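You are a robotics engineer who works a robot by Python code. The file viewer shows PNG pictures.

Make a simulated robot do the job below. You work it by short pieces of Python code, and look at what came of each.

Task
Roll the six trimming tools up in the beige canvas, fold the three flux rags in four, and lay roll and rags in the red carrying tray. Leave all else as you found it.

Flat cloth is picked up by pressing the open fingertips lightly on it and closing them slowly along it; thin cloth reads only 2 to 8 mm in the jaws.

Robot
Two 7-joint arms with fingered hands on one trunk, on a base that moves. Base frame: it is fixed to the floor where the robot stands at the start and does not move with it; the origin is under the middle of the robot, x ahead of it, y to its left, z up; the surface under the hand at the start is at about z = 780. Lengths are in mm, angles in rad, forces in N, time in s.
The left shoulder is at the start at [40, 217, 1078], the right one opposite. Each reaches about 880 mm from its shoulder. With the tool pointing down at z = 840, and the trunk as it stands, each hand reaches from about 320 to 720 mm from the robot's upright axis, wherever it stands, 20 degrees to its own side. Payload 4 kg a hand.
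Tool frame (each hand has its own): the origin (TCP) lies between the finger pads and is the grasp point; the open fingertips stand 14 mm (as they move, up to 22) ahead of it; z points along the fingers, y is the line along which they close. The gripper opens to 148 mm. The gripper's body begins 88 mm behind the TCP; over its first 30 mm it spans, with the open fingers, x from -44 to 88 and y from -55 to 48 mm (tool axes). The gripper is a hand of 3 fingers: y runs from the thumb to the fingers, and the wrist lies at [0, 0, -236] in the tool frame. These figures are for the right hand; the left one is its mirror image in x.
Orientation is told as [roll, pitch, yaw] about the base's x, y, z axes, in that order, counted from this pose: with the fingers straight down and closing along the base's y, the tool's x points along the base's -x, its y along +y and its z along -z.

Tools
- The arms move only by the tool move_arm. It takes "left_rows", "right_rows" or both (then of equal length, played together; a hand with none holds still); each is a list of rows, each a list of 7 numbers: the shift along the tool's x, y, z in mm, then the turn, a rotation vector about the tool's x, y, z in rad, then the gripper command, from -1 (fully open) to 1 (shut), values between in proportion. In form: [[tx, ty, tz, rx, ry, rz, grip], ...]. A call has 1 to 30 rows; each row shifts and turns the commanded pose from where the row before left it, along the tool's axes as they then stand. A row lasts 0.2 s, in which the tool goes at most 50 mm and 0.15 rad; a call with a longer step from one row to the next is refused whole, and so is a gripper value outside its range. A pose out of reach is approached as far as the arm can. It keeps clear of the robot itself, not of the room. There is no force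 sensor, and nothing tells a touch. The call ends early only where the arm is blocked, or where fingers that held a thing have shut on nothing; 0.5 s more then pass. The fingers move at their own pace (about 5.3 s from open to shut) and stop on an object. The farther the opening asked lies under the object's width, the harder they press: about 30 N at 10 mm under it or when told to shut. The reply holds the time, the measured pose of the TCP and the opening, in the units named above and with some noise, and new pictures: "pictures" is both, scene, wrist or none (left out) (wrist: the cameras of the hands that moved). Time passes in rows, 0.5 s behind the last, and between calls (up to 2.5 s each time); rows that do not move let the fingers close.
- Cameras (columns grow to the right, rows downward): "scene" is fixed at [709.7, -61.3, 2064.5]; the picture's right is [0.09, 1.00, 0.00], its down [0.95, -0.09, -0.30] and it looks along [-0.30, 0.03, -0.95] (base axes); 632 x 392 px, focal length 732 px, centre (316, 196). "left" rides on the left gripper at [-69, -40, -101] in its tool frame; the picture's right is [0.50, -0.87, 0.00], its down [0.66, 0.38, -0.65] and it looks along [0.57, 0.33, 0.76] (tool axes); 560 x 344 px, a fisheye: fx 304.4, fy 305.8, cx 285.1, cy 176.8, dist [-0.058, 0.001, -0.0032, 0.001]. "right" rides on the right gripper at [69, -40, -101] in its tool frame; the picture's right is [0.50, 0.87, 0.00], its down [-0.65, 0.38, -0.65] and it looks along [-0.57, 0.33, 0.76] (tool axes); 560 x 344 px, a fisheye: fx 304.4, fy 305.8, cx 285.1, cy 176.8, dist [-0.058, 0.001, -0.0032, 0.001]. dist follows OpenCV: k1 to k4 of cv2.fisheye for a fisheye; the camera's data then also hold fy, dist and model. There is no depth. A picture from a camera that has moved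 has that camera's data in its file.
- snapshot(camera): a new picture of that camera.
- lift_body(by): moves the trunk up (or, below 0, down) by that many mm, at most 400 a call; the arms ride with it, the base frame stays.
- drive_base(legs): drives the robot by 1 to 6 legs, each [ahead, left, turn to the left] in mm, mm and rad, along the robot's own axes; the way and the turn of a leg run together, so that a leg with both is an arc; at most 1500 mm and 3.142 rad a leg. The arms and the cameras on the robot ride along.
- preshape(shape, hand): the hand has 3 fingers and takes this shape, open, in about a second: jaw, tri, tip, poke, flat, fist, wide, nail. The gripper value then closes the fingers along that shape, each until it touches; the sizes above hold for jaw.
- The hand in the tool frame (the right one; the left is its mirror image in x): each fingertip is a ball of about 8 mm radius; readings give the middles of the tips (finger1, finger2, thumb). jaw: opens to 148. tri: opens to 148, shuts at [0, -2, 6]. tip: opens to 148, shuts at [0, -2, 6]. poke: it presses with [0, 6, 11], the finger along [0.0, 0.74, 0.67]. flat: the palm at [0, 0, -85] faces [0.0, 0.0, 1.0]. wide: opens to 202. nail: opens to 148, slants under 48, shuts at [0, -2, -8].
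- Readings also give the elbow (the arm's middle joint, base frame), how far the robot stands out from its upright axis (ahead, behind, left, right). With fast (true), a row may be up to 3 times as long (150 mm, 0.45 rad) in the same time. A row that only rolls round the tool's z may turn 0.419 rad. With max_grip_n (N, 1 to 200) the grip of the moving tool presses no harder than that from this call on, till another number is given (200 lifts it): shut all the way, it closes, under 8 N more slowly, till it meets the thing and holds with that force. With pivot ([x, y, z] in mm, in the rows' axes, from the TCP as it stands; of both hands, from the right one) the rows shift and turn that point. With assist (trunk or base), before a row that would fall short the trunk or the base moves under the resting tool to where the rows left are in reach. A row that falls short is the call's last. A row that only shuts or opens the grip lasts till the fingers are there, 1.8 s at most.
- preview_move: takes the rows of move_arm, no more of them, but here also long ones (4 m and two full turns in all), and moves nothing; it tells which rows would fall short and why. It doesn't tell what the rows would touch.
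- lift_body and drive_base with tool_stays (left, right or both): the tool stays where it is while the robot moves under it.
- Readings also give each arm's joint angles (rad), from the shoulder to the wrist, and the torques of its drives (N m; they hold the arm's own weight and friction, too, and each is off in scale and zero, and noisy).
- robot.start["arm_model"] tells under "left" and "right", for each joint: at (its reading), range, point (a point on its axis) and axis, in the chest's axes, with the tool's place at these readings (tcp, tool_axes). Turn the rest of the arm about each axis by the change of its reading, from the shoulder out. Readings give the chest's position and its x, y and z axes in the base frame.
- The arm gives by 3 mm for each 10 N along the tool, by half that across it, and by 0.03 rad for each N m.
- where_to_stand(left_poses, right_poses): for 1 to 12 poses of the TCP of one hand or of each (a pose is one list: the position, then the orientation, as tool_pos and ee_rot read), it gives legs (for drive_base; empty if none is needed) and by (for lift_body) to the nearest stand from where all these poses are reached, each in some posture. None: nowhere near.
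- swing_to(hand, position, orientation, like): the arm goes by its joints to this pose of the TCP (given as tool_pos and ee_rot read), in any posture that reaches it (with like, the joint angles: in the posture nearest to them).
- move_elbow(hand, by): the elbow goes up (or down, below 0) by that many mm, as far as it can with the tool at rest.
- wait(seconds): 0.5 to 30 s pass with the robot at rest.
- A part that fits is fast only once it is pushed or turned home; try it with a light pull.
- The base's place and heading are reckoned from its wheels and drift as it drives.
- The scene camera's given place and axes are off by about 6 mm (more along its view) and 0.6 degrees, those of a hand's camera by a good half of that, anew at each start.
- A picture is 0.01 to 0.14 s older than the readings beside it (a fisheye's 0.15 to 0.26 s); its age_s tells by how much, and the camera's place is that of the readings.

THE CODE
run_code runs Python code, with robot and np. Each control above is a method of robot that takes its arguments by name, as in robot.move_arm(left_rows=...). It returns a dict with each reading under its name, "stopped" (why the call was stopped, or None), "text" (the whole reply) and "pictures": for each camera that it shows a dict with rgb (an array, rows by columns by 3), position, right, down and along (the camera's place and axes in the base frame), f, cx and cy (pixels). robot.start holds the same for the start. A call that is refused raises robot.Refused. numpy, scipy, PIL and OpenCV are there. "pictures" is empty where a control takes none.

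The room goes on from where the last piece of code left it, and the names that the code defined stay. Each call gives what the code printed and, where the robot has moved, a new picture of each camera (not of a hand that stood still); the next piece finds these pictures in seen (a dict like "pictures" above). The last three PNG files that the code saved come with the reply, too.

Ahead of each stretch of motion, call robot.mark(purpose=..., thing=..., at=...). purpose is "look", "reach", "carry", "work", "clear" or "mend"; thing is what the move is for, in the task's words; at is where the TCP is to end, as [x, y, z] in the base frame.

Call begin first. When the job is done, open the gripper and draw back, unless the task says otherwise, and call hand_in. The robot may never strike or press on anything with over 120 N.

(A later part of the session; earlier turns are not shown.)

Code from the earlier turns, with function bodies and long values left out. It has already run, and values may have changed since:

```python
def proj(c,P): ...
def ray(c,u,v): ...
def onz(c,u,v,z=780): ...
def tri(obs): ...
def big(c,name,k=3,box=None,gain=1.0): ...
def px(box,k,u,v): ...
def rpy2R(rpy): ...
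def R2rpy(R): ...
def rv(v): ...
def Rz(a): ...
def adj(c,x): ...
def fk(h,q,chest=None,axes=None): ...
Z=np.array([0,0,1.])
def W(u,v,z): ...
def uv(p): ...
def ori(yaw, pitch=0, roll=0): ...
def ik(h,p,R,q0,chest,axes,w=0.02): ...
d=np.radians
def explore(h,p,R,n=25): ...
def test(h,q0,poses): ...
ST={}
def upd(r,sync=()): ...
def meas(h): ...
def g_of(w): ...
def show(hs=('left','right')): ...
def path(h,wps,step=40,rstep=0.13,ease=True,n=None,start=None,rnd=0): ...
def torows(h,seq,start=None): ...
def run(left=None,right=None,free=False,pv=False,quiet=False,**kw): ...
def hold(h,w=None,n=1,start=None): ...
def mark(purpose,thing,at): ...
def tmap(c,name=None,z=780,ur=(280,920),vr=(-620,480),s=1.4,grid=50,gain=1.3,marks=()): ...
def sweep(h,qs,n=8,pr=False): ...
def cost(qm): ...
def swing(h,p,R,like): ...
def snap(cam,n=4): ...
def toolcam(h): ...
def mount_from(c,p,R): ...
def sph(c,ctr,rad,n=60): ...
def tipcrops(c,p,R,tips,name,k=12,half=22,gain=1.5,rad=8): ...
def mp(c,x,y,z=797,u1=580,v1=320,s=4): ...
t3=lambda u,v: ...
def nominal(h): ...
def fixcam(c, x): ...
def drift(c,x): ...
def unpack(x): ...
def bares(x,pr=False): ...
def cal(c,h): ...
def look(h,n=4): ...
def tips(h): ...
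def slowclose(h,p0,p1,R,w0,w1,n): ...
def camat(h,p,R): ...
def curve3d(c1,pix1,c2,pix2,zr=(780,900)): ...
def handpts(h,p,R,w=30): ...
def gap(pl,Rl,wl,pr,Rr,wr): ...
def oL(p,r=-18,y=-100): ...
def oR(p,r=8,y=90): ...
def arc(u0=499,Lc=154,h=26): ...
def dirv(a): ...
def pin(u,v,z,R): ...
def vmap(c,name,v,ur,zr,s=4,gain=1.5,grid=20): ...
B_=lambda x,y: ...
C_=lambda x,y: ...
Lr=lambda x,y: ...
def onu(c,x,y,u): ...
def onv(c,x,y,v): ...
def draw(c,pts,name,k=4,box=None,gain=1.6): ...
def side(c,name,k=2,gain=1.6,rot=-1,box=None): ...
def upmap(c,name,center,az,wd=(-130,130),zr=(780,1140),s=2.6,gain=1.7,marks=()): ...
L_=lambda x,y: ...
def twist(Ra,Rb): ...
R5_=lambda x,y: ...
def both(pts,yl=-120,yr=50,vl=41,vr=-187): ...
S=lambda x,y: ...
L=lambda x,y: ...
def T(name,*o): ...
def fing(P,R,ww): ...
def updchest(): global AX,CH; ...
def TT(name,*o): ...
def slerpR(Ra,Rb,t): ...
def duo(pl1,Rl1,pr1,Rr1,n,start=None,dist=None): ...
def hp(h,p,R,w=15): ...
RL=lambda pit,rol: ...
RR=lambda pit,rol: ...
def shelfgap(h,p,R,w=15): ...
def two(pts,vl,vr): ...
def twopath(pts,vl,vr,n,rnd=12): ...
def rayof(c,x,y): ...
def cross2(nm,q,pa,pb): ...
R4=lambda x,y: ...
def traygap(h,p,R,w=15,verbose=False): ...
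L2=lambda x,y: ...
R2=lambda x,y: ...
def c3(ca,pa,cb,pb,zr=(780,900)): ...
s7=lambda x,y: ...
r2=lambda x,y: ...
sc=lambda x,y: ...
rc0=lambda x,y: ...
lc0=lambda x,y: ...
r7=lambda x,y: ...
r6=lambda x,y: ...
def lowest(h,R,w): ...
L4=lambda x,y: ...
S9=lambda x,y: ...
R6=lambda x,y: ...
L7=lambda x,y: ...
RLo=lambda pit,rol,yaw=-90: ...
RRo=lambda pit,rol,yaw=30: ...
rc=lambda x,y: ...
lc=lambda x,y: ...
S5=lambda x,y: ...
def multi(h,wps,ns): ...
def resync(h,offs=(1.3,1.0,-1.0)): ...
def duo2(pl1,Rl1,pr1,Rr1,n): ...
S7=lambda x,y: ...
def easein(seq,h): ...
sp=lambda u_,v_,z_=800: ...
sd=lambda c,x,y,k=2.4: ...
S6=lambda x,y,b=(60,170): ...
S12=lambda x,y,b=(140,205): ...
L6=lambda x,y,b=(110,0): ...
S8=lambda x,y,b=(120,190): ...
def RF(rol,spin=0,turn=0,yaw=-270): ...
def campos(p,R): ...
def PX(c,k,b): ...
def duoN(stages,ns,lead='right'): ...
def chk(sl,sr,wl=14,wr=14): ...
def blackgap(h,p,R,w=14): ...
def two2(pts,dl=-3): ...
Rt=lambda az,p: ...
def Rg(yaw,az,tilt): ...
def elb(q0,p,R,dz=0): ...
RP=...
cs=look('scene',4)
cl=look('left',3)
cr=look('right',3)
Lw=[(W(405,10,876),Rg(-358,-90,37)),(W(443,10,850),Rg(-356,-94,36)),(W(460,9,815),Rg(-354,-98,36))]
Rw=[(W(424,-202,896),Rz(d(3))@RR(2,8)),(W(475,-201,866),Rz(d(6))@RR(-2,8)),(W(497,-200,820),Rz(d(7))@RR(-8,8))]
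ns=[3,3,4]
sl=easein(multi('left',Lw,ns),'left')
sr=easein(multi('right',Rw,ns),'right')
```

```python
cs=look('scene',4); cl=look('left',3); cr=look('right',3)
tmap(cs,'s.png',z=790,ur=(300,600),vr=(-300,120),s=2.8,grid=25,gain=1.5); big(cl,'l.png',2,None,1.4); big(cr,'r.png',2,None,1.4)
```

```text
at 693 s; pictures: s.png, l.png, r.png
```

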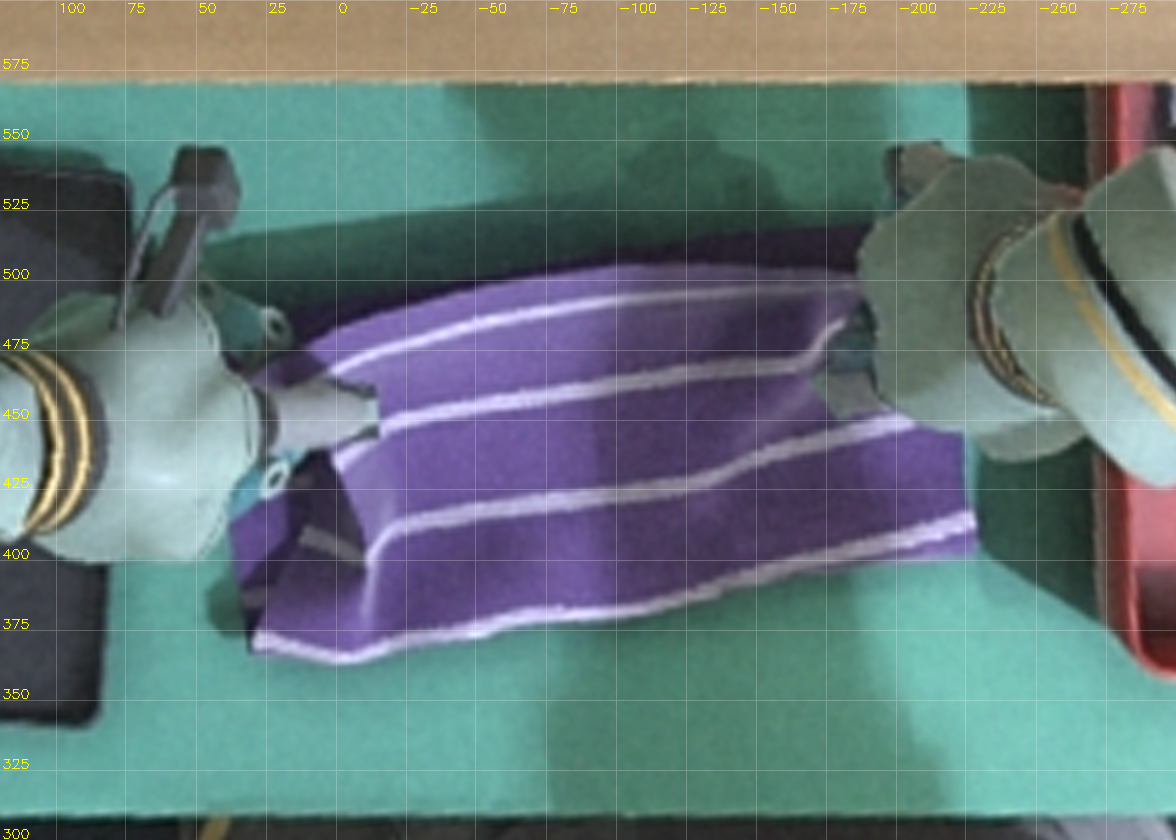

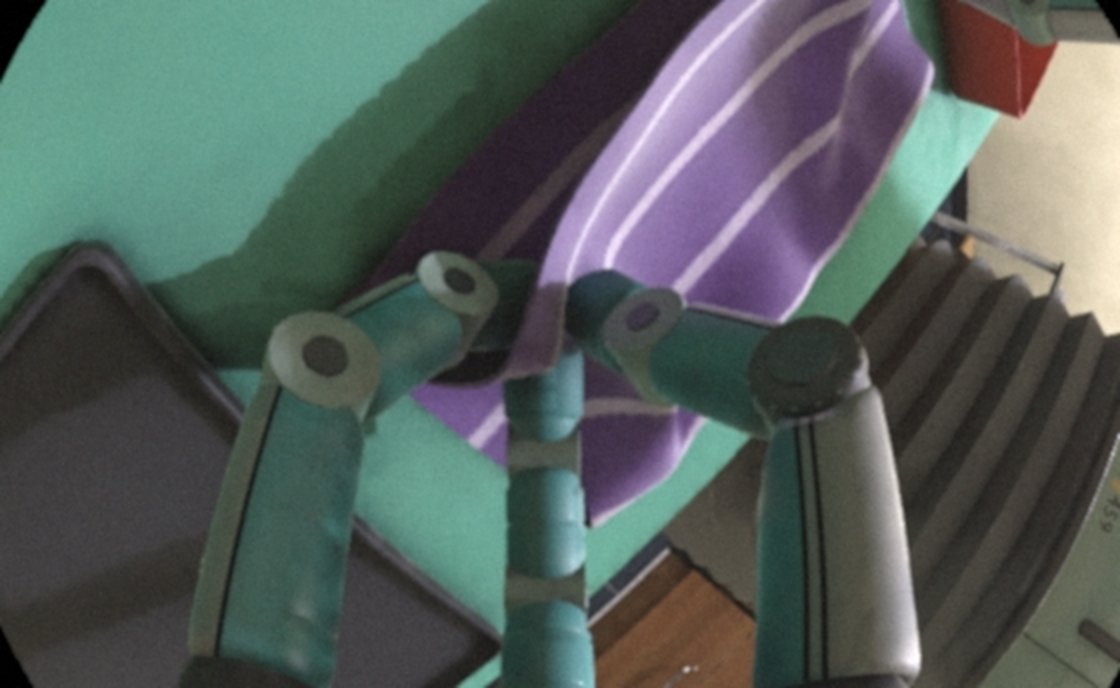

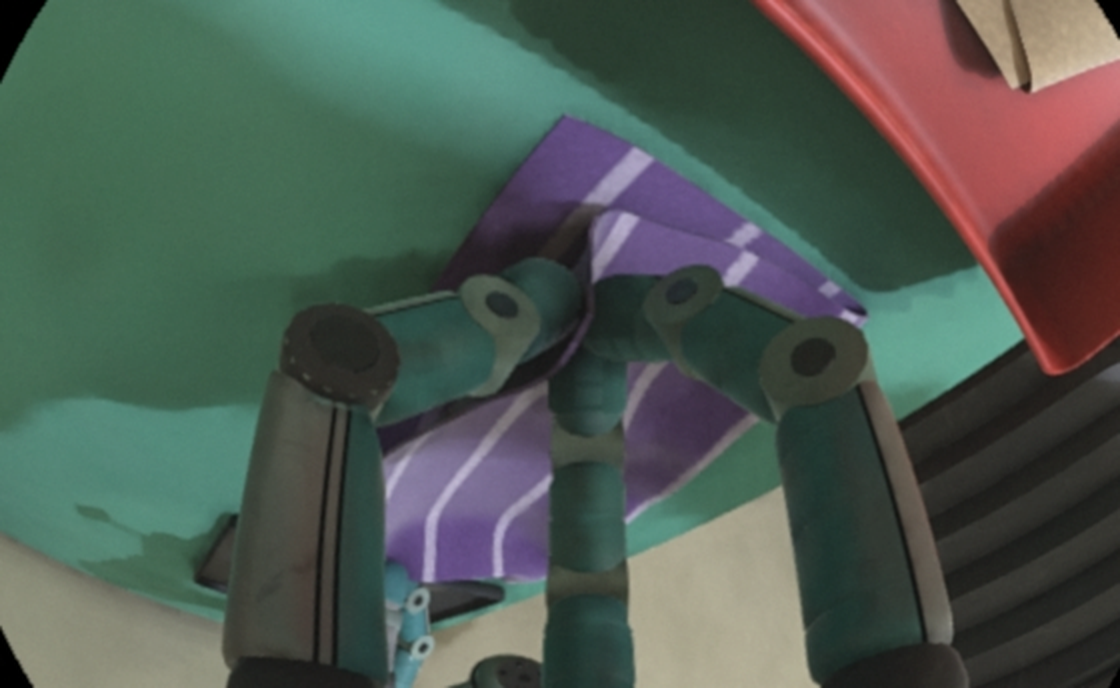

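```python
Rw=[(W(474,-198,852),Rz(d(5))@RR(-4,8)),(W(442,-197,868),Rz(d(3))@RR(0,8)),(W(462,-198,850),Rz(d(5))@RR(-4,8)),(W(476,-199,822),Rz(d(6))@RR(-10,8))]
sr=easein(multi('right',Rw,[2,2,2,3]),'right'); sl=hold('left',n=len(sr))
chk(sl,sr)
mark('mend','purple flux rag',Rw[-1][0])
r=run(right=sr,max_grip_n=20)
cs=look('scene',4); cl=look('left',3); cr=look('right',3)
tmap(cs,'s.png',z=790,ur=(300,600),vr=(-300,120),s=2.8,grid=25,gain=1.5); big(cl,'l.png',2,None,1.4); big(cr,'r.png',2,None,1.4)
```

```text
dist [207, 206, 206, 207, 208, 207, 205, 205, 204, 204]
gap 139.0 shelf 152 82 tray 251 25 low 795 805
left 10 max step 0.0 0.0
right 10 max step 19.0 0.041
every row is in reach

right uvz [ 478.1 -196.6  820.2] meas-cmd [ 2.1  2.4 -1.8] drot [ 0.001 -0.001 -0.003] w 12.2 q [ 1.81  0.15 -2.03  1.47 -1.42  1.35  0.61] elbow [ 397. -460. 1150.]
t 695.5 stopped None chest [   5. -211. 1077.]
at 696 s; pictures: scene, right, s.png, l.png, r.png
```

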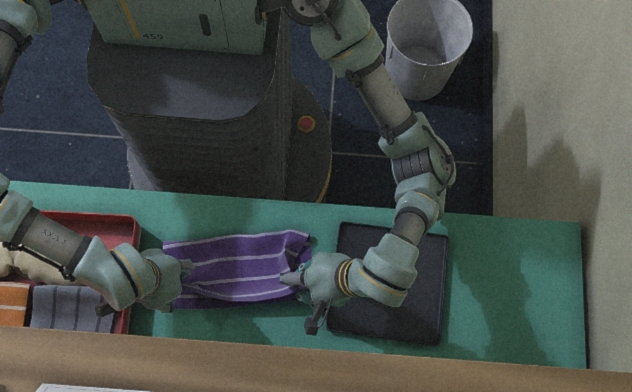

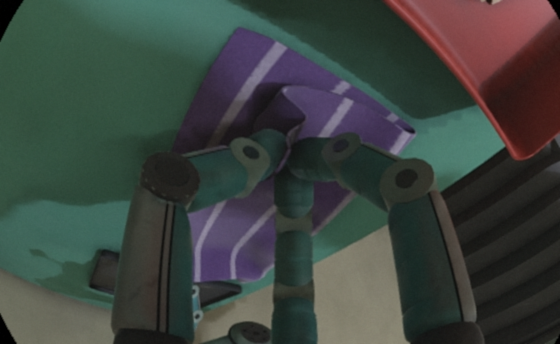

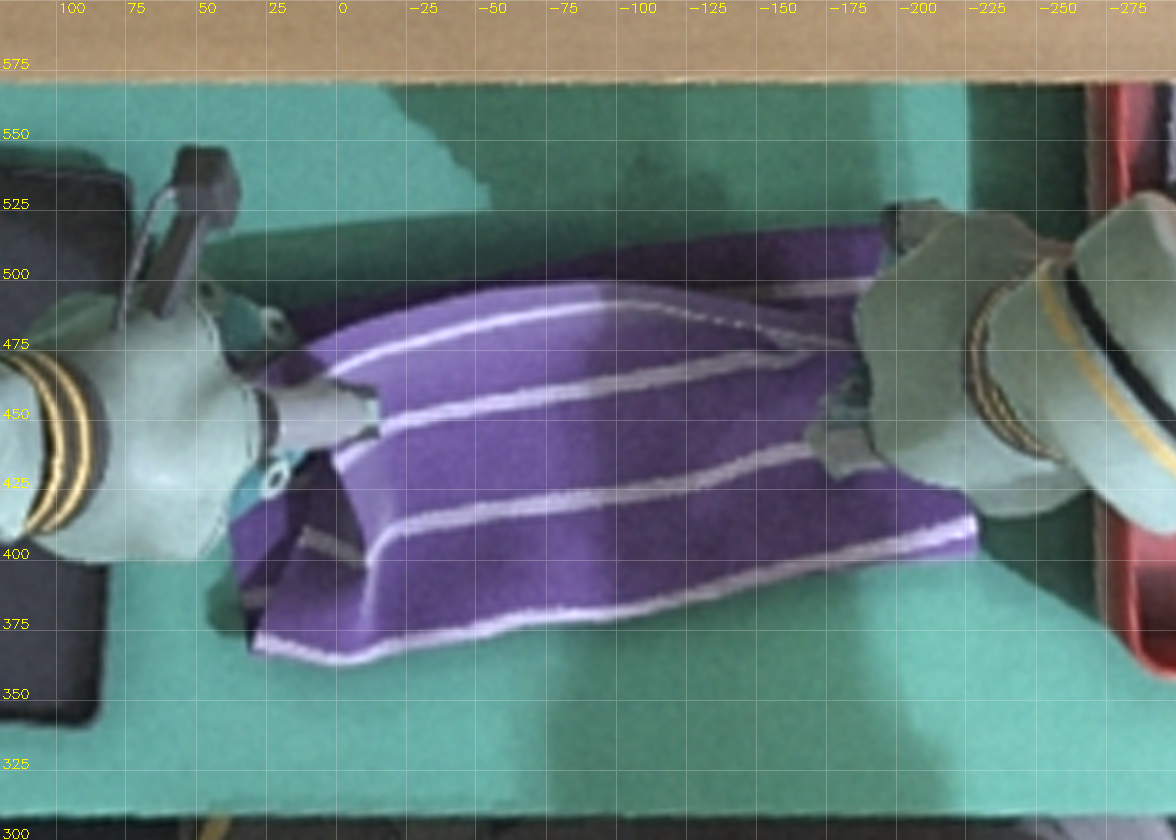

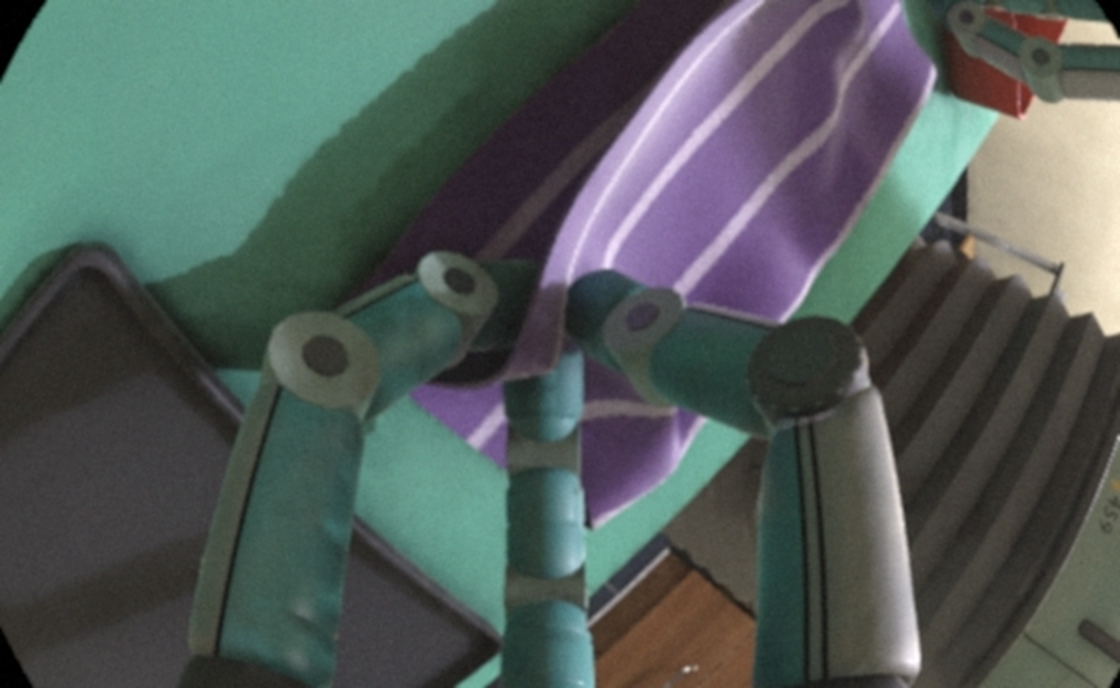

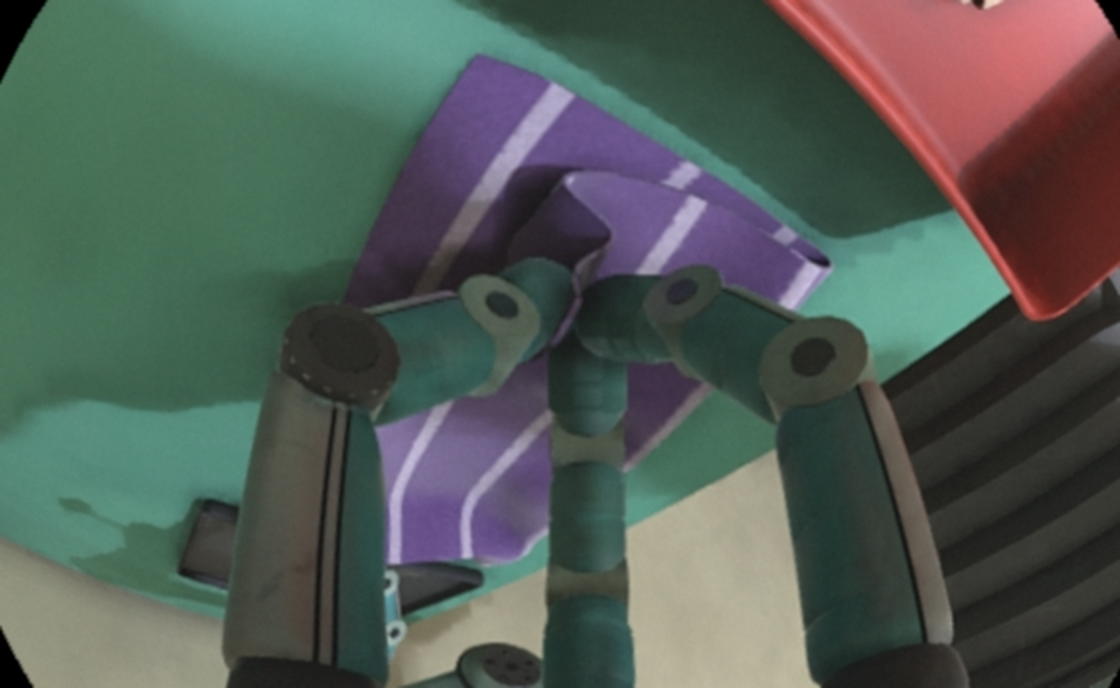

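```python
Rl1=Rg(-354,-100,36); Rr1=Rz(d(6))@RR(-12,8)
sl=multi('left',[(W(463,11,816),Rl1)],[4]); sr=multi('right',[(W(494,-199,826),Rz(d(6))@RR(-11,8)),(W(506,-199,820),Rr1)],[2,2])
sl+=hold('left',32,1,start=sl[-1]); sr+=hold('right',32,1,start=sr[-1])
print([ (blackgap('left',a[0],a[1],32),traygap('left',a[0],a[1],32)[1]) for a in sl[-1:]],[traygap('right',a[0],a[1],32) for a in sr[-1:]])
chk(sl,sr,14,14)
mark('work','purple flux rag',sr[-1][0])
r=run(left=sl,right=sr,max_grip_n=20)
cs=look('scene',4); cl=look('left',3); cr=look('right',3)
tmap(cs,'s.png',z=790,ur=(300,600),vr=(-300,120),s=2.8,grid=25,gain=1.5); big(cl,'l.png',2,None,1.4); big(cr,'r.png',2,None,1.4)
```

```text
[(27, 792)] [(19, 800)]
dist [206, 207, 209, 210, 210]
gap 138.9 shelf 146 75 tray 251 24 low 795 802
left 5 max step 0.9 0.005
right 5 max step 9.2 0.009
every row is in reach

left uvz [463.5  12.5 815.1] meas-cmd [ 0.5  1.5 -0.9] drot [-0.004  0.002  0.002] w 33.1 q [ 0.7   0.66 -0.3   1.72  2.49 -2.47 -2.94] elbow [251. 220. 871.]
right uvz [ 507.8 -196.8  818.3] meas-cmd [ 1.8  2.2 -1.7] drot [ 0.001 -0.003  0.004] w 33.3 q [ 1.77  0.1  -2.04  1.28 -1.39  1.46  0.43] elbow [ 400. -441. 1138.]
t 697.4 stopped None chest [   5. -211. 1077.]
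at 697 s; pictures: scene, right, left, s.png, l.png, r.png
```

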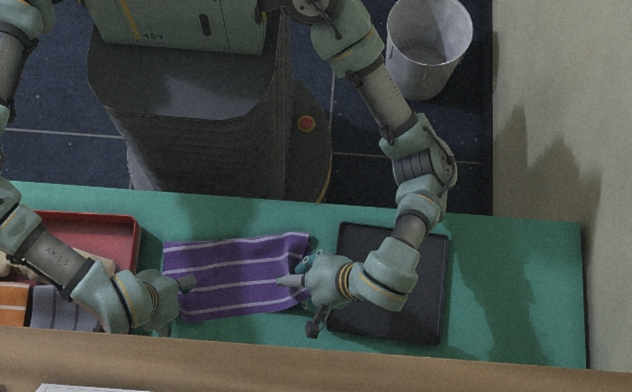

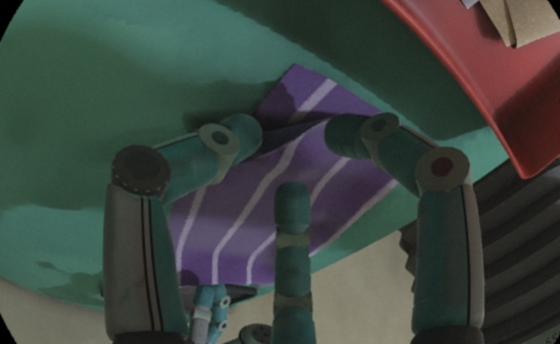

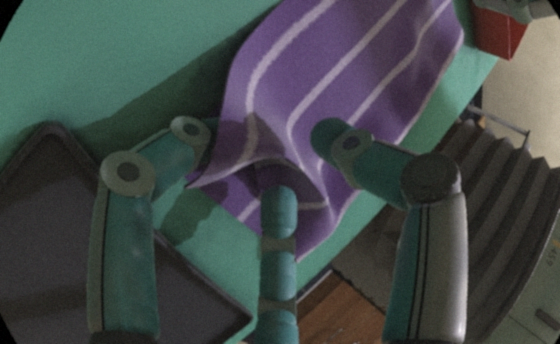

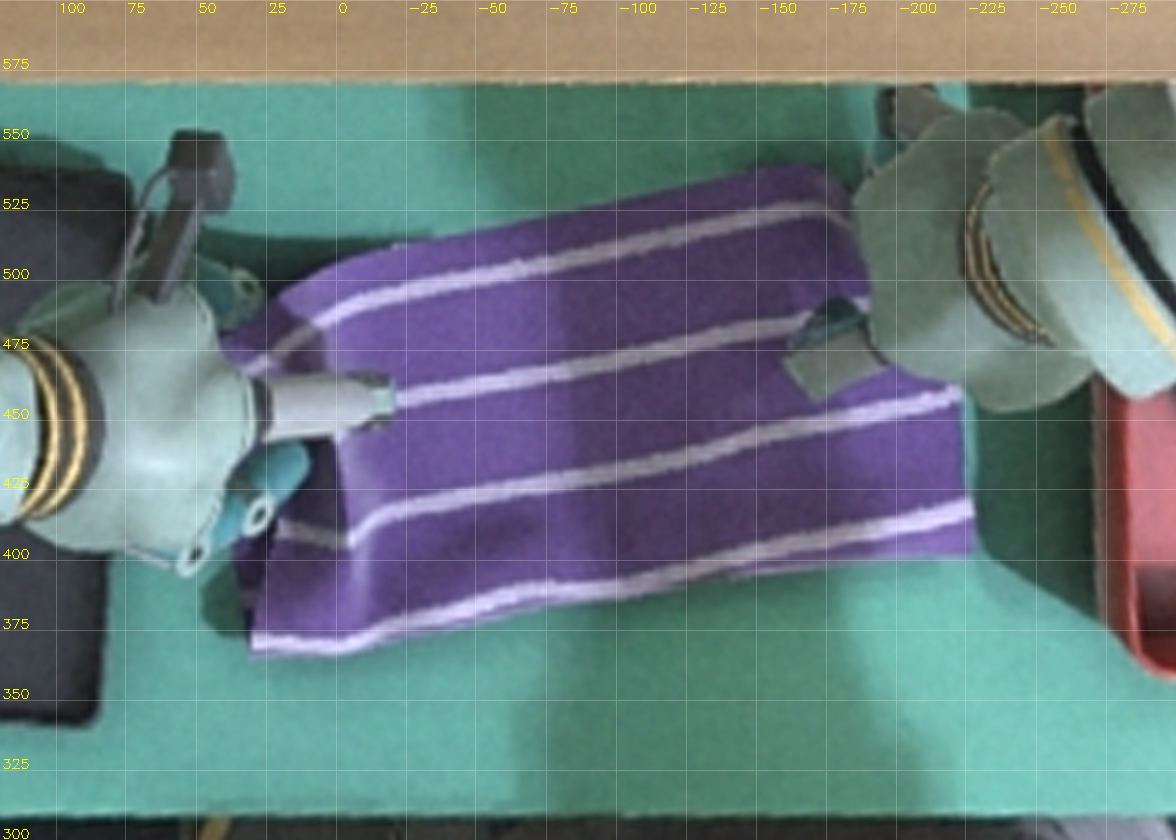

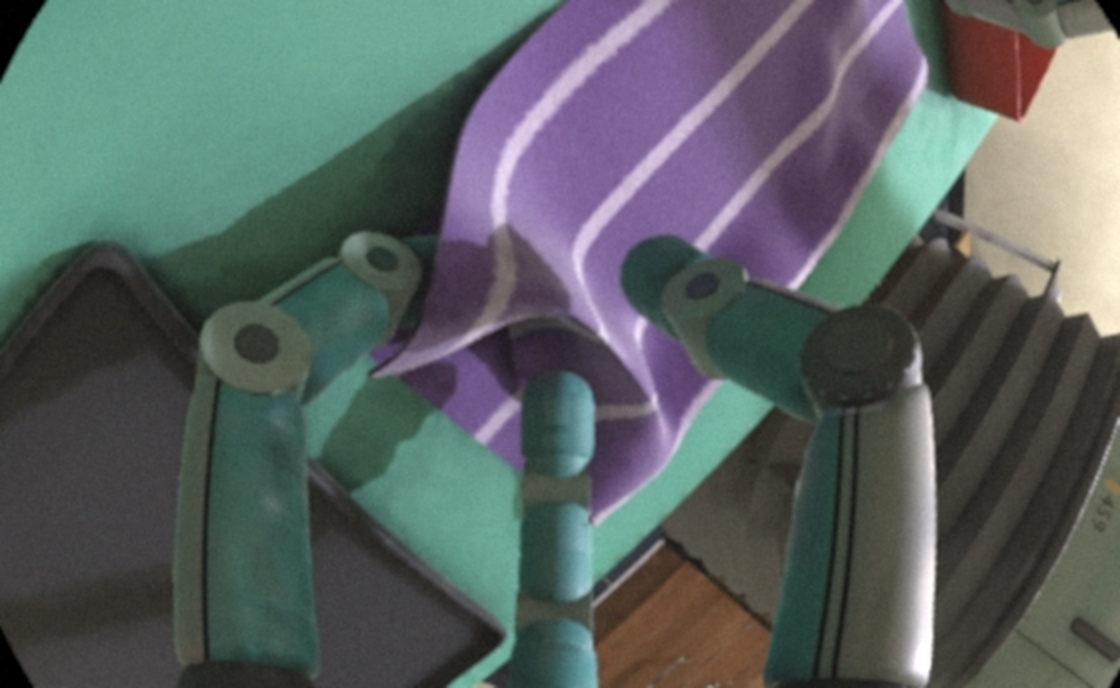

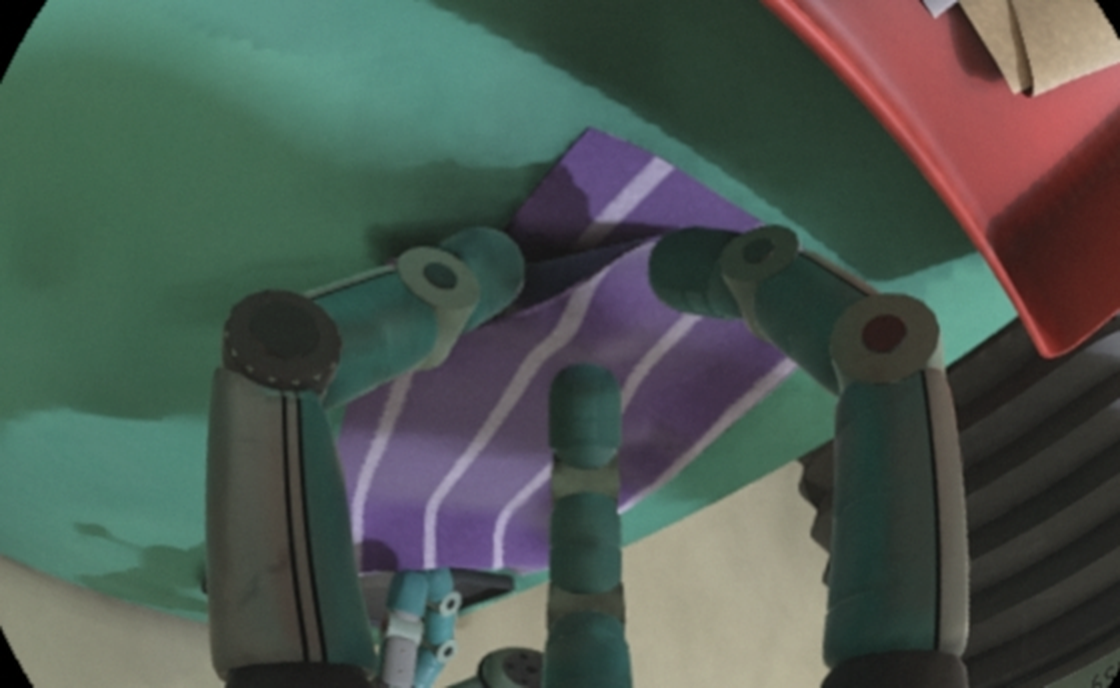

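```python
Rlp=Rz(d(5))@RL(0,0)
fing(W(406,-211,800),Rlp,42); print(traygap('left',W(406,-211,797),Rlp,42))
Lw=[(W(478,32,836),Rg(-352,-100,36),32),(W(470,35,890),Rg(-335,-95,30),42),(W(440,-20,920),Rg(-280,-90,15),42),(W(415,-120,915),Rg(-210,-90,5),42),(W(406,-205,880),Rlp,42)]
sl=path('left',Lw,rnd=1.5,rstep=0.14)
Rw=[(W(525,-203,845),Rz(d(6))@RR(-8,8),32),(W(520,-240,910),RR(0,20),45),(W(475,-350,935),RR(0,60),60)]
sr=path('right',Rw,rnd=1.0,n=15)
sr+= [sr[-1]]*(len(sl)-len(sr))
chk(sl,sr,42,60); print(len(sl))
test('left',ST['left_joint angles'],[(str(i),)+sl[i][:2] for i in range(2,len(sl),3)])
print(gap(W(406,-211,797),Rlp,42,*sr[-1][:2],60))
```

```text
f1 [ 435. -208.  794.]
   f2 [ 394. -237.  794.]
   th [ 389. -187.  794.]
(1, 782)
dist [224, 238, 249, 256, 260, 264, 268, 272, 276, 279, 281, 282, 283, 283, 278, 267, 257, 247, 237, 227, 218, 209, 201, 192, 184, 177, 169, 166]
gap 81.3 shelf 95 35 tray 49 16 low 803 809
left 28 max step 25.3 0.14
right 28 max step 20.3 0.078
every row is in reach

28
2                      [ 0.89  0.77 -0.46  1.72  2.55 -2.41 -2.64] err 0.0 0.0 elbow [268. 251. 928.] wrist [ 484.  154. 1076.]
5                      [ 1.04  0.83 -0.64  1.87  2.49 -2.3  -2.15] err 0.0 0.0 elbow [275. 264. 966.] wrist [ 459.  114. 1115.]
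8                      [ 1.22  0.83 -0.86  1.96  2.47 -2.24 -1.63] err 0.0 0.0 elbow [ 293.  261. 1006.] wrist [ 444.   66. 1137.]
11                     [ 1.38  0.79 -1.06  2.02  2.44 -2.17 -1.12] err 0.0 0.0 elbow [ 314.  246. 1039.] wrist [ 432.   18. 1148.]
14                     [ 1.5   0.71 -1.23  2.06  2.38 -2.08 -0.62] err 0.0 0.0 elbow [ 335.  222. 1067.] wrist [ 421.  -31. 1150.]
17                     [ 1.62  0.6  -1.38  2.05  2.37 -2.   -0.15] err 0.0 0.0 elbow [ 356.  189. 1098.] wrist [ 416.  -79. 1150.]
20                     [ 1.7   0.5  -1.51  2.02  2.33 -1.9   0.28] err 0.0 0.0 elbow [ 371.  155. 1121.] wrist [ 411. -121. 1143.]
23                     [ 1.75  0.39 -1.62  1.99  2.28 -1.79  0.71] err 0.0 0.0 elbow [ 382.  118. 1139.] wrist [ 407. -160. 1130.]
26                     [ 1.81  0.28 -1.73  1.93  2.26 -1.69  1.11] err 0.0 0.0 elbow [ 390.   77. 1157.] wrist [ 406. -199. 1118.]
(np.float64(72.7), (np.int64(23), np.int64(14)))
at 697 s; pictures: scene
```

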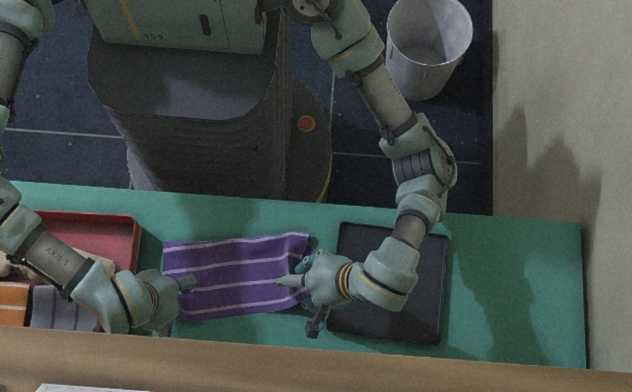

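```python
a=multi('left',[(W(468,18,821),Rg(-354,-100,36)),(W(480,34,838),Rg(-352,-100,36))],[1,2])
sl=a+path('left',Lw[1:-1]+[(W(406,-203,880),Rz(d(5))@RL(0,-6),42)],rnd=1.5,rstep=0.145,step=28,start=a[-1])
b=multi('right',[(W(512,-200,826),Rr1),(W(526,-203,845),Rz(d(6))@RR(-7,9))],[1,2])
sr=b+path('right',[(W(512,-240,910),RR(2,22),45),(W(475,-350,935),RR(0,60),60)],rnd=1.0,n=14,start=b[-1])
sr+= [sr[-1]]*(len(sl)-len(sr))
chk(sl,sr,42,60)
mark('reach','purple flux rag',sl[-1][0])
r=run(left=sl,right=sr)
cs=look('scene',4); cl=look('left',3); cr=look('right',3)
tmap(cs,'s.png',z=790,ur=(300,600),vr=(-300,120),s=2.8,grid=25,gain=1.5); big(cl,'l.png',2,None,1.4); big(cr,'r.png',2,None,1.4)
```

```text
dist [219, 228, 237, 242, 250, 256, 260, 263, 266, 270, 275, 278, 281, 282, 283, 284, 279, 268, 258, 247, 238, 228, 219, 210, 201, 193, 185, 178, 171, 167]
gap 93.8 shelf 95 43 tray 52 15 low 796 804
left 30 max step 21.0 0.141
right 30 max step 18.4 0.075
every row is in reach

left uvz [ 406.  -201.5  880.7] meas-cmd [0.  1.5 0.7] drot [-0.004  0.002 -0.003] w 41.6 q [ 1.78  0.36 -1.7   2.    2.18 -1.59  1.14] elbow [ 386.  103. 1149.]
right uvz [ 476.9 -348.2  932.3] meas-cmd [ 1.9  1.8 -2.7] drot [ 0.002 -0.     0.001] w 59.9 q [ 1.53  1.02 -1.59  1.8  -0.96  1.03  0.13] elbow [ 254. -725. 1068.]
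t 704.8 stopped None chest [   4. -214. 1078.]
at 705 s; pictures: scene, right, left, s.png, l.png, r.png
```

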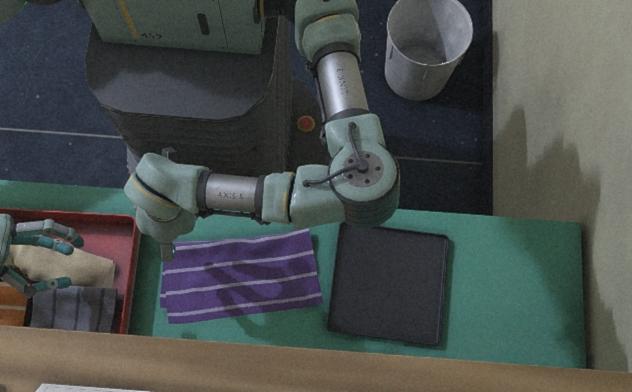

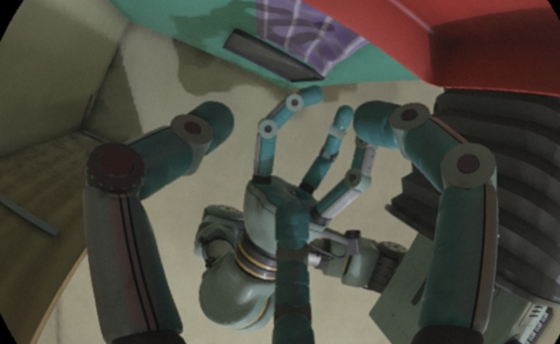

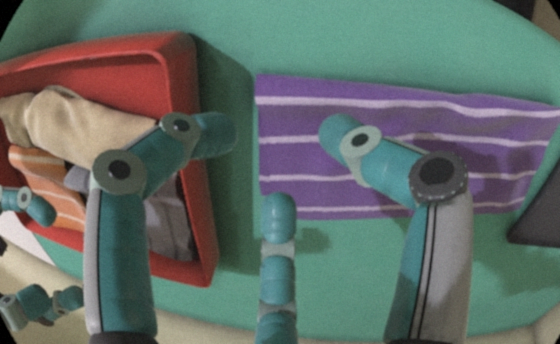

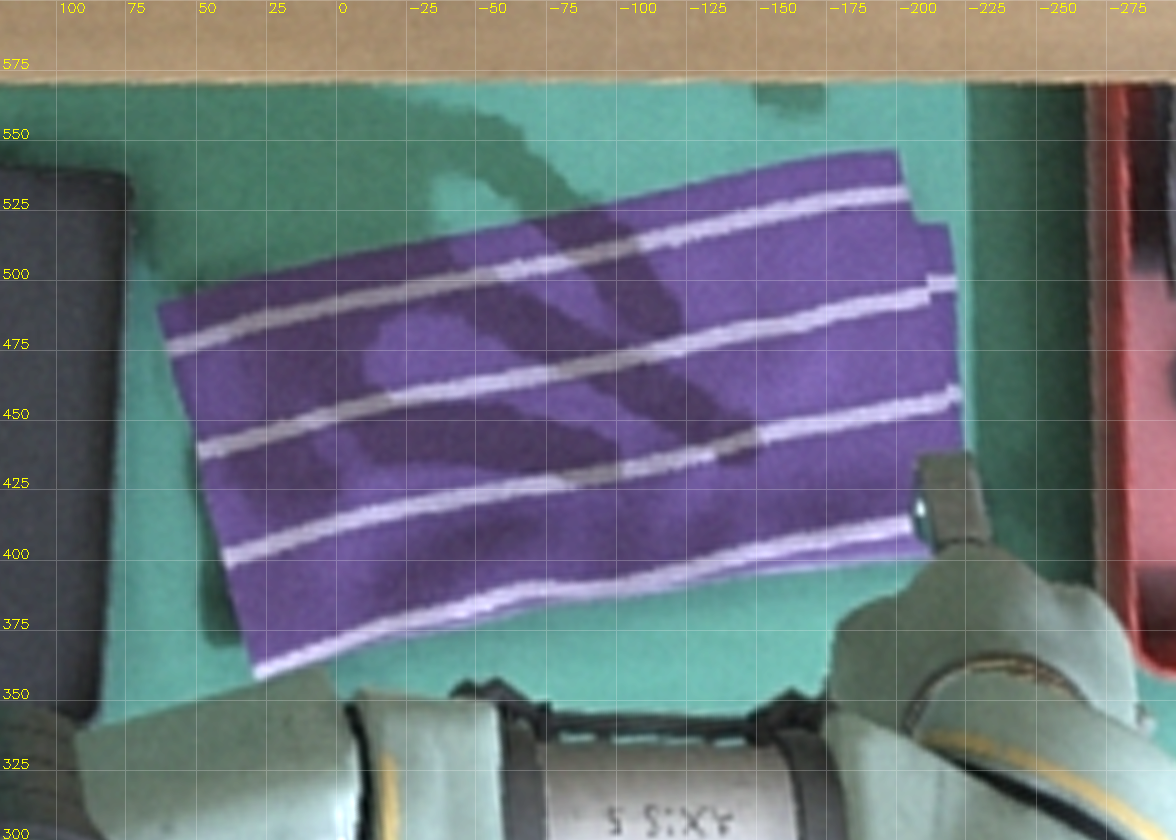

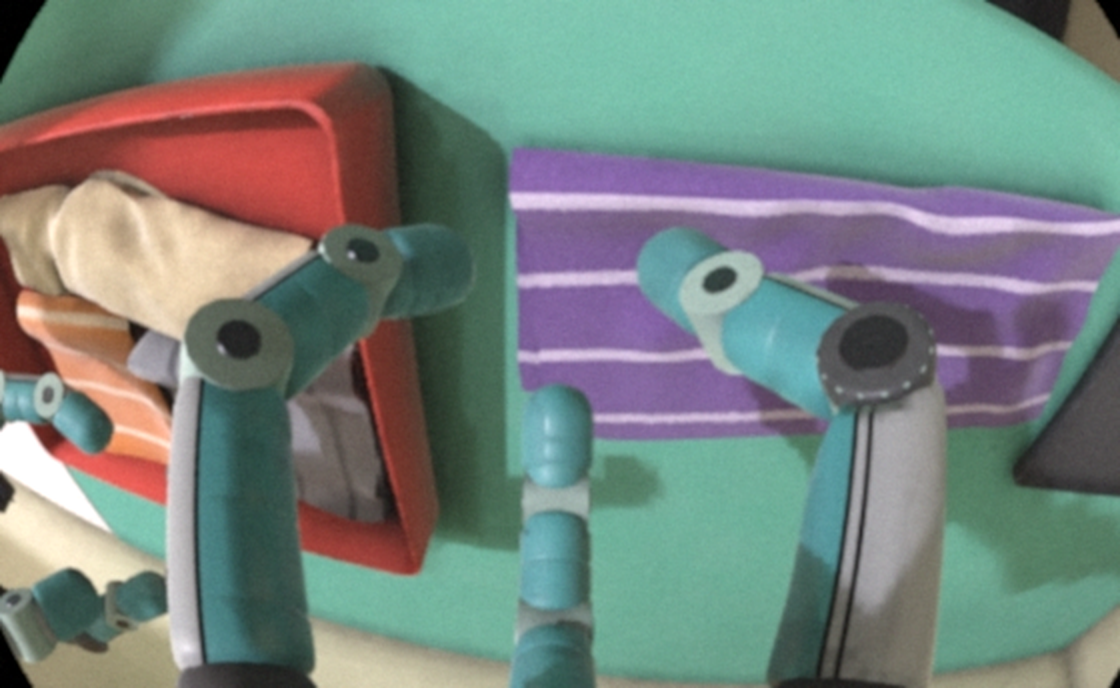

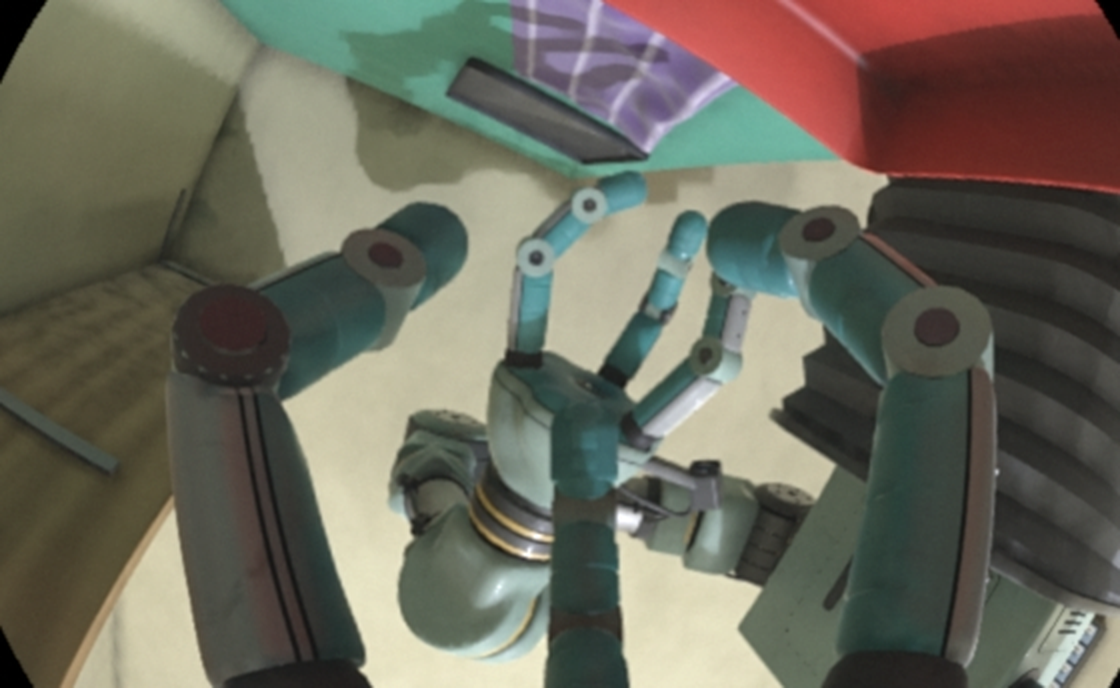

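```python
for nm,xy in [('loop end',(514,150)),('loop 50',(640,154)),('s4 end',(512,200)),('s4 50',(640,205)),('s3 end',(519,279)),('s3',(620,278)),('s2',(522,356))]:
    print(nm,[np.round(uv(onz(*lc(*xy),z)))[:2] for z in (783,790,797)])
Rlp=Rz(d(4))@RL(0,-6)
for v_ in(-209,-211):
  fing(W(406,v_,799),Rlp,42); print(traygap('left',W(406,v_,799),Rlp,42),traygap('left',W(406,v_,798),Rlp,8))
big(cl,'l.png',6,(225,50,385,160),1.4)
```

```text
loop end [array([ 405., -230.]), array([ 402., -229.]), array([ 400., -227.])]
loop 50 [array([ 401., -186.]), array([ 398., -186.]), array([ 395., -187.])]
s4 end [array([ 425., -230.]), array([ 422., -228.]), array([ 418., -227.])]
s4 50 [array([ 420., -183.]), array([ 417., -184.]), array([ 414., -184.])]
s3 end [array([ 460., -225.]), array([ 455., -224.]), array([ 450., -223.])]
s3 [array([ 453., -186.]), array([ 448., -186.]), array([ 444., -187.])]
s2 [array([ 500., -222.]), array([ 494., -221.]), array([ 488., -221.])]
   f1 [ 435. -208.  793.]
   f2 [ 393. -236.  796.]
   th [ 390. -186.  790.]
(11, 781) (15, 782)
   f1 [ 435. -210.  793.]
   f2 [ 393. -238.  796.]
   th [ 390. -188.  790.]
(9, 781) (14, 782)
at 705 s; pictures: l.png
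```

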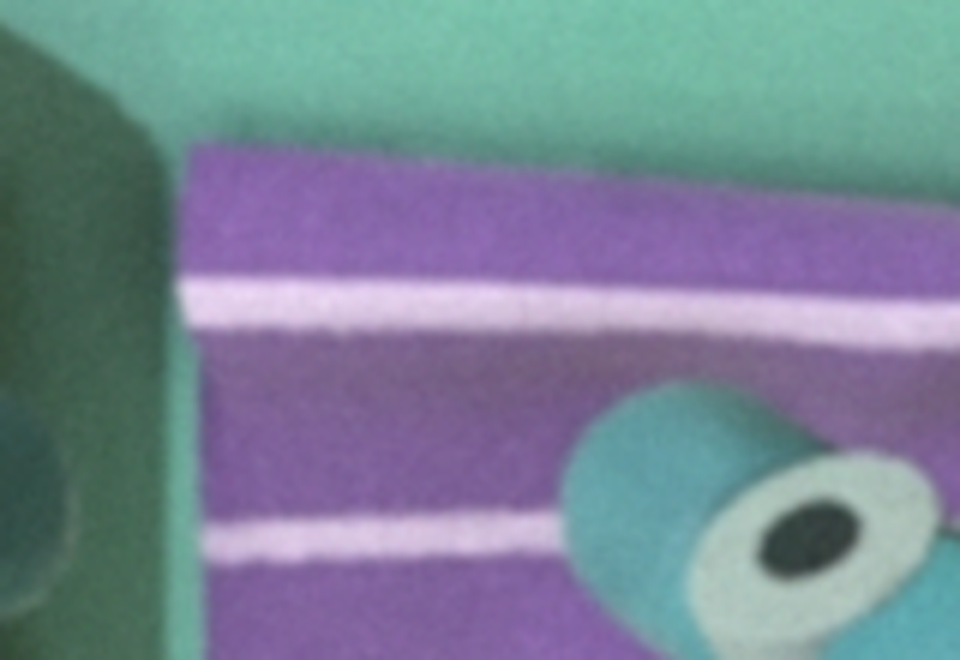

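```python
o_=W(0.3,1.5,0.3)
p0=W(406,-210,801)-o_; p1=W(406,-211,797)-o_
print(traygap('left',p0+o_,Rlp,46)); fing(p0+o_,Rlp,46)
sl=path('left',[(p0+Z*25,Rlp,46),(p0,Rlp,46)],n=6)
sl+=slowclose('left',p0,p1,Rlp,46,8,8)
sl+=hold('left',n=1,start=(p1,Rlp,1.0))
mark('reach','purple flux rag',p1)
r=run(left=sl,max_grip_n=20)
cl=look('left',3); cs=look('scene',3); cr=look('right',3)
big(cl,'l.png',2,None,1.4); big(cr,'r.png',2,None,1.4)
```

```text
(9, 783)
   f1 [ 437. -208.  795.]
   f2 [ 392. -238.  798.]
   th [ 389. -185.  792.]
left uvz [ 405.2 -211.5  798.4] meas-cmd [-0.5  1.   1.7] drot [-0.004  0.006  0.001] w 16.6 q [ 1.61  0.32 -1.76  1.98  1.96 -1.52  1.14] elbow [ 396.   90. 1086.]
t 709.3 stopped None chest [   4. -214. 1078.]
at 709 s; pictures: scene, left, l.png, r.png
```

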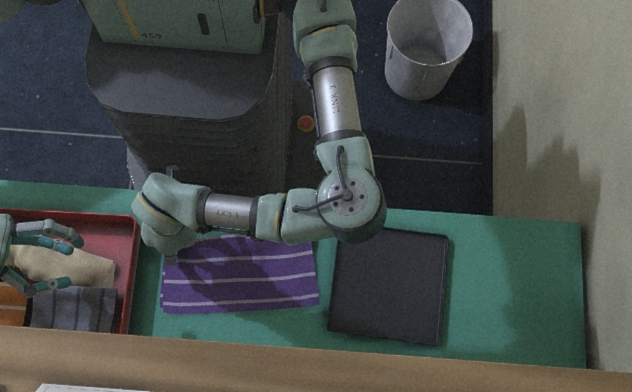

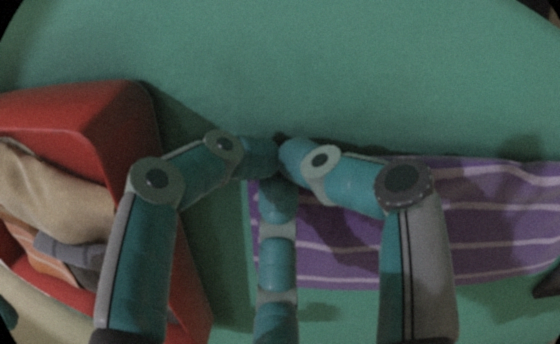

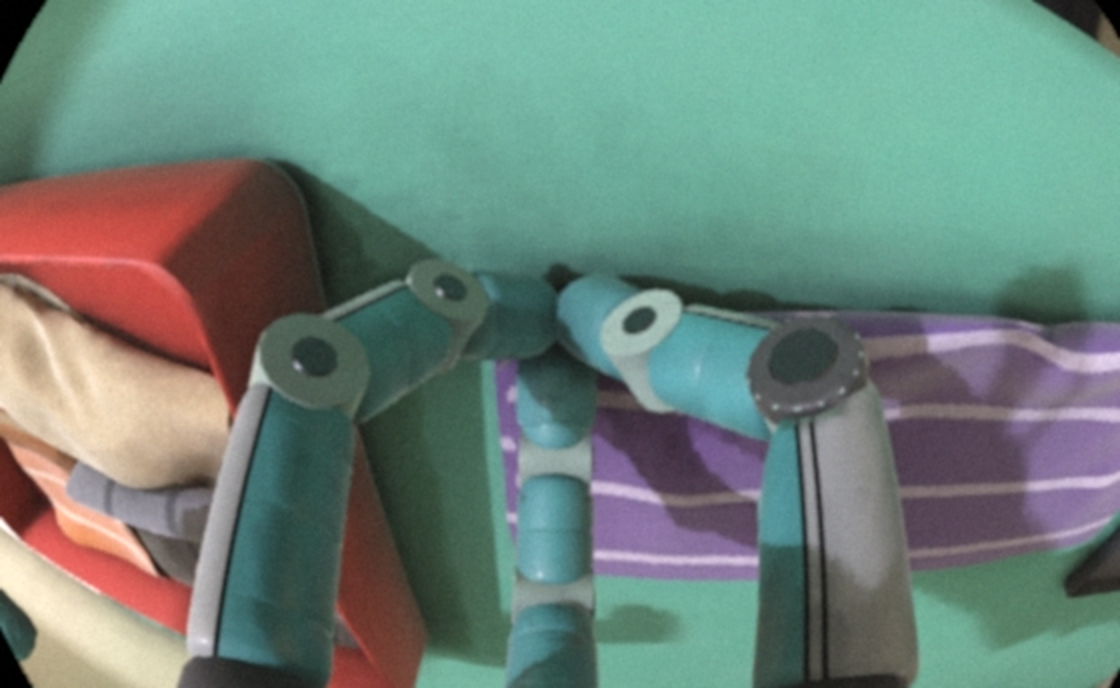

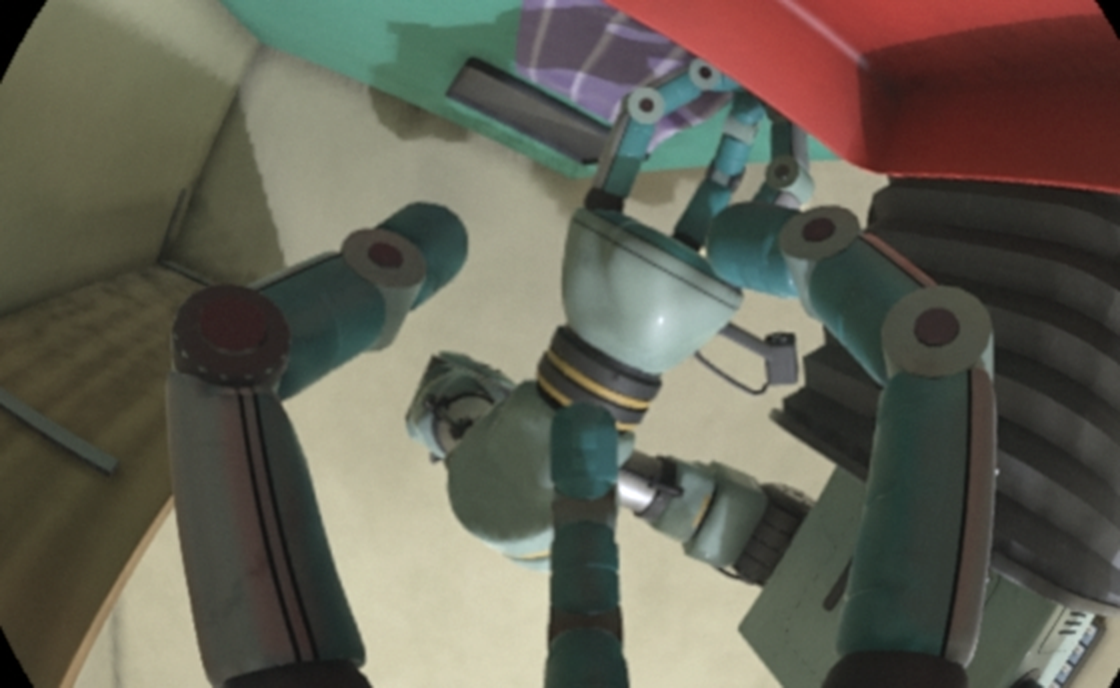

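```python
sl=easein(multi('left',[(W(409,-200,845),Rz(d(4))@RL(0,-12)),(W(418,-145,930),Rz(d(2))@RL(0,-28)),(W(428,-85,1000),RL(0,-40))],[4,5,5]),'left')
sr=hold('right',n=len(sl))
chk(sl,sr,16,60)
mark('work','purple flux rag',sl[-1][0])
r=run(left=sl,max_grip_n=20)
```

```text
dist [203, 199, 193, 188, 184, 183, 186, 190, 197, 205, 216, 228, 240, 254, 268]
gap 89.0 shelf 120 120 tray 15 93 low 785 894
left 15 max step 20.3 0.056
right 15 max step 0.0 0.0
every row is in reach

left uvz [428.9 -83.2 999.9] meas-cmd [ 0.9  1.8 -0.1] drot [-0.     0.003 -0.005] w 14.6 q [ 1.65  0.96 -1.31  2.    2.51 -1.46  0.43] elbow [ 271.  287. 1101.]
t 713.7 stopped None chest [   4. -213. 1074.]
at 714 s; pictures: scene, left
```

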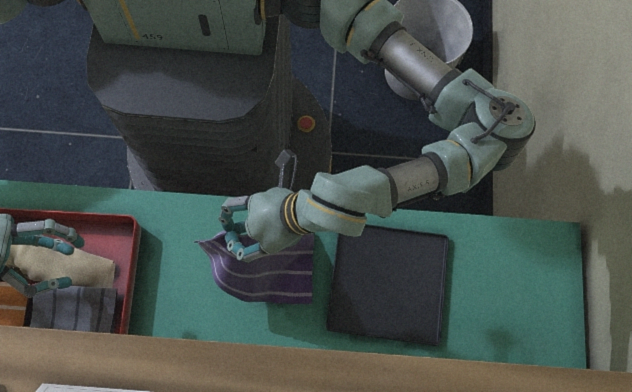

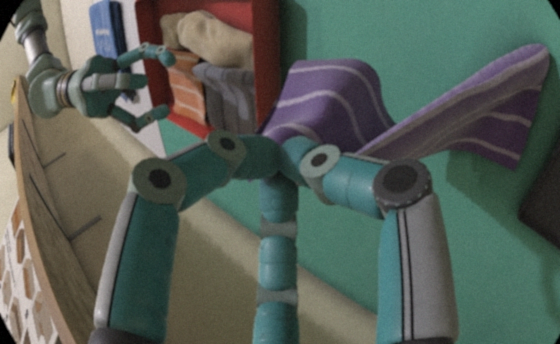

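```python
cl=look('left',3); cs=look('scene',4); cr=look('right',3)
big(cs,'s.png',5,(110,180,350,340),1.4); big(cl,'l.png',2,None,1.4); big(cr,'r.png',2,None,1.4)
```

```text
at 714 s; pictures: s.png, l.png, r.png
```

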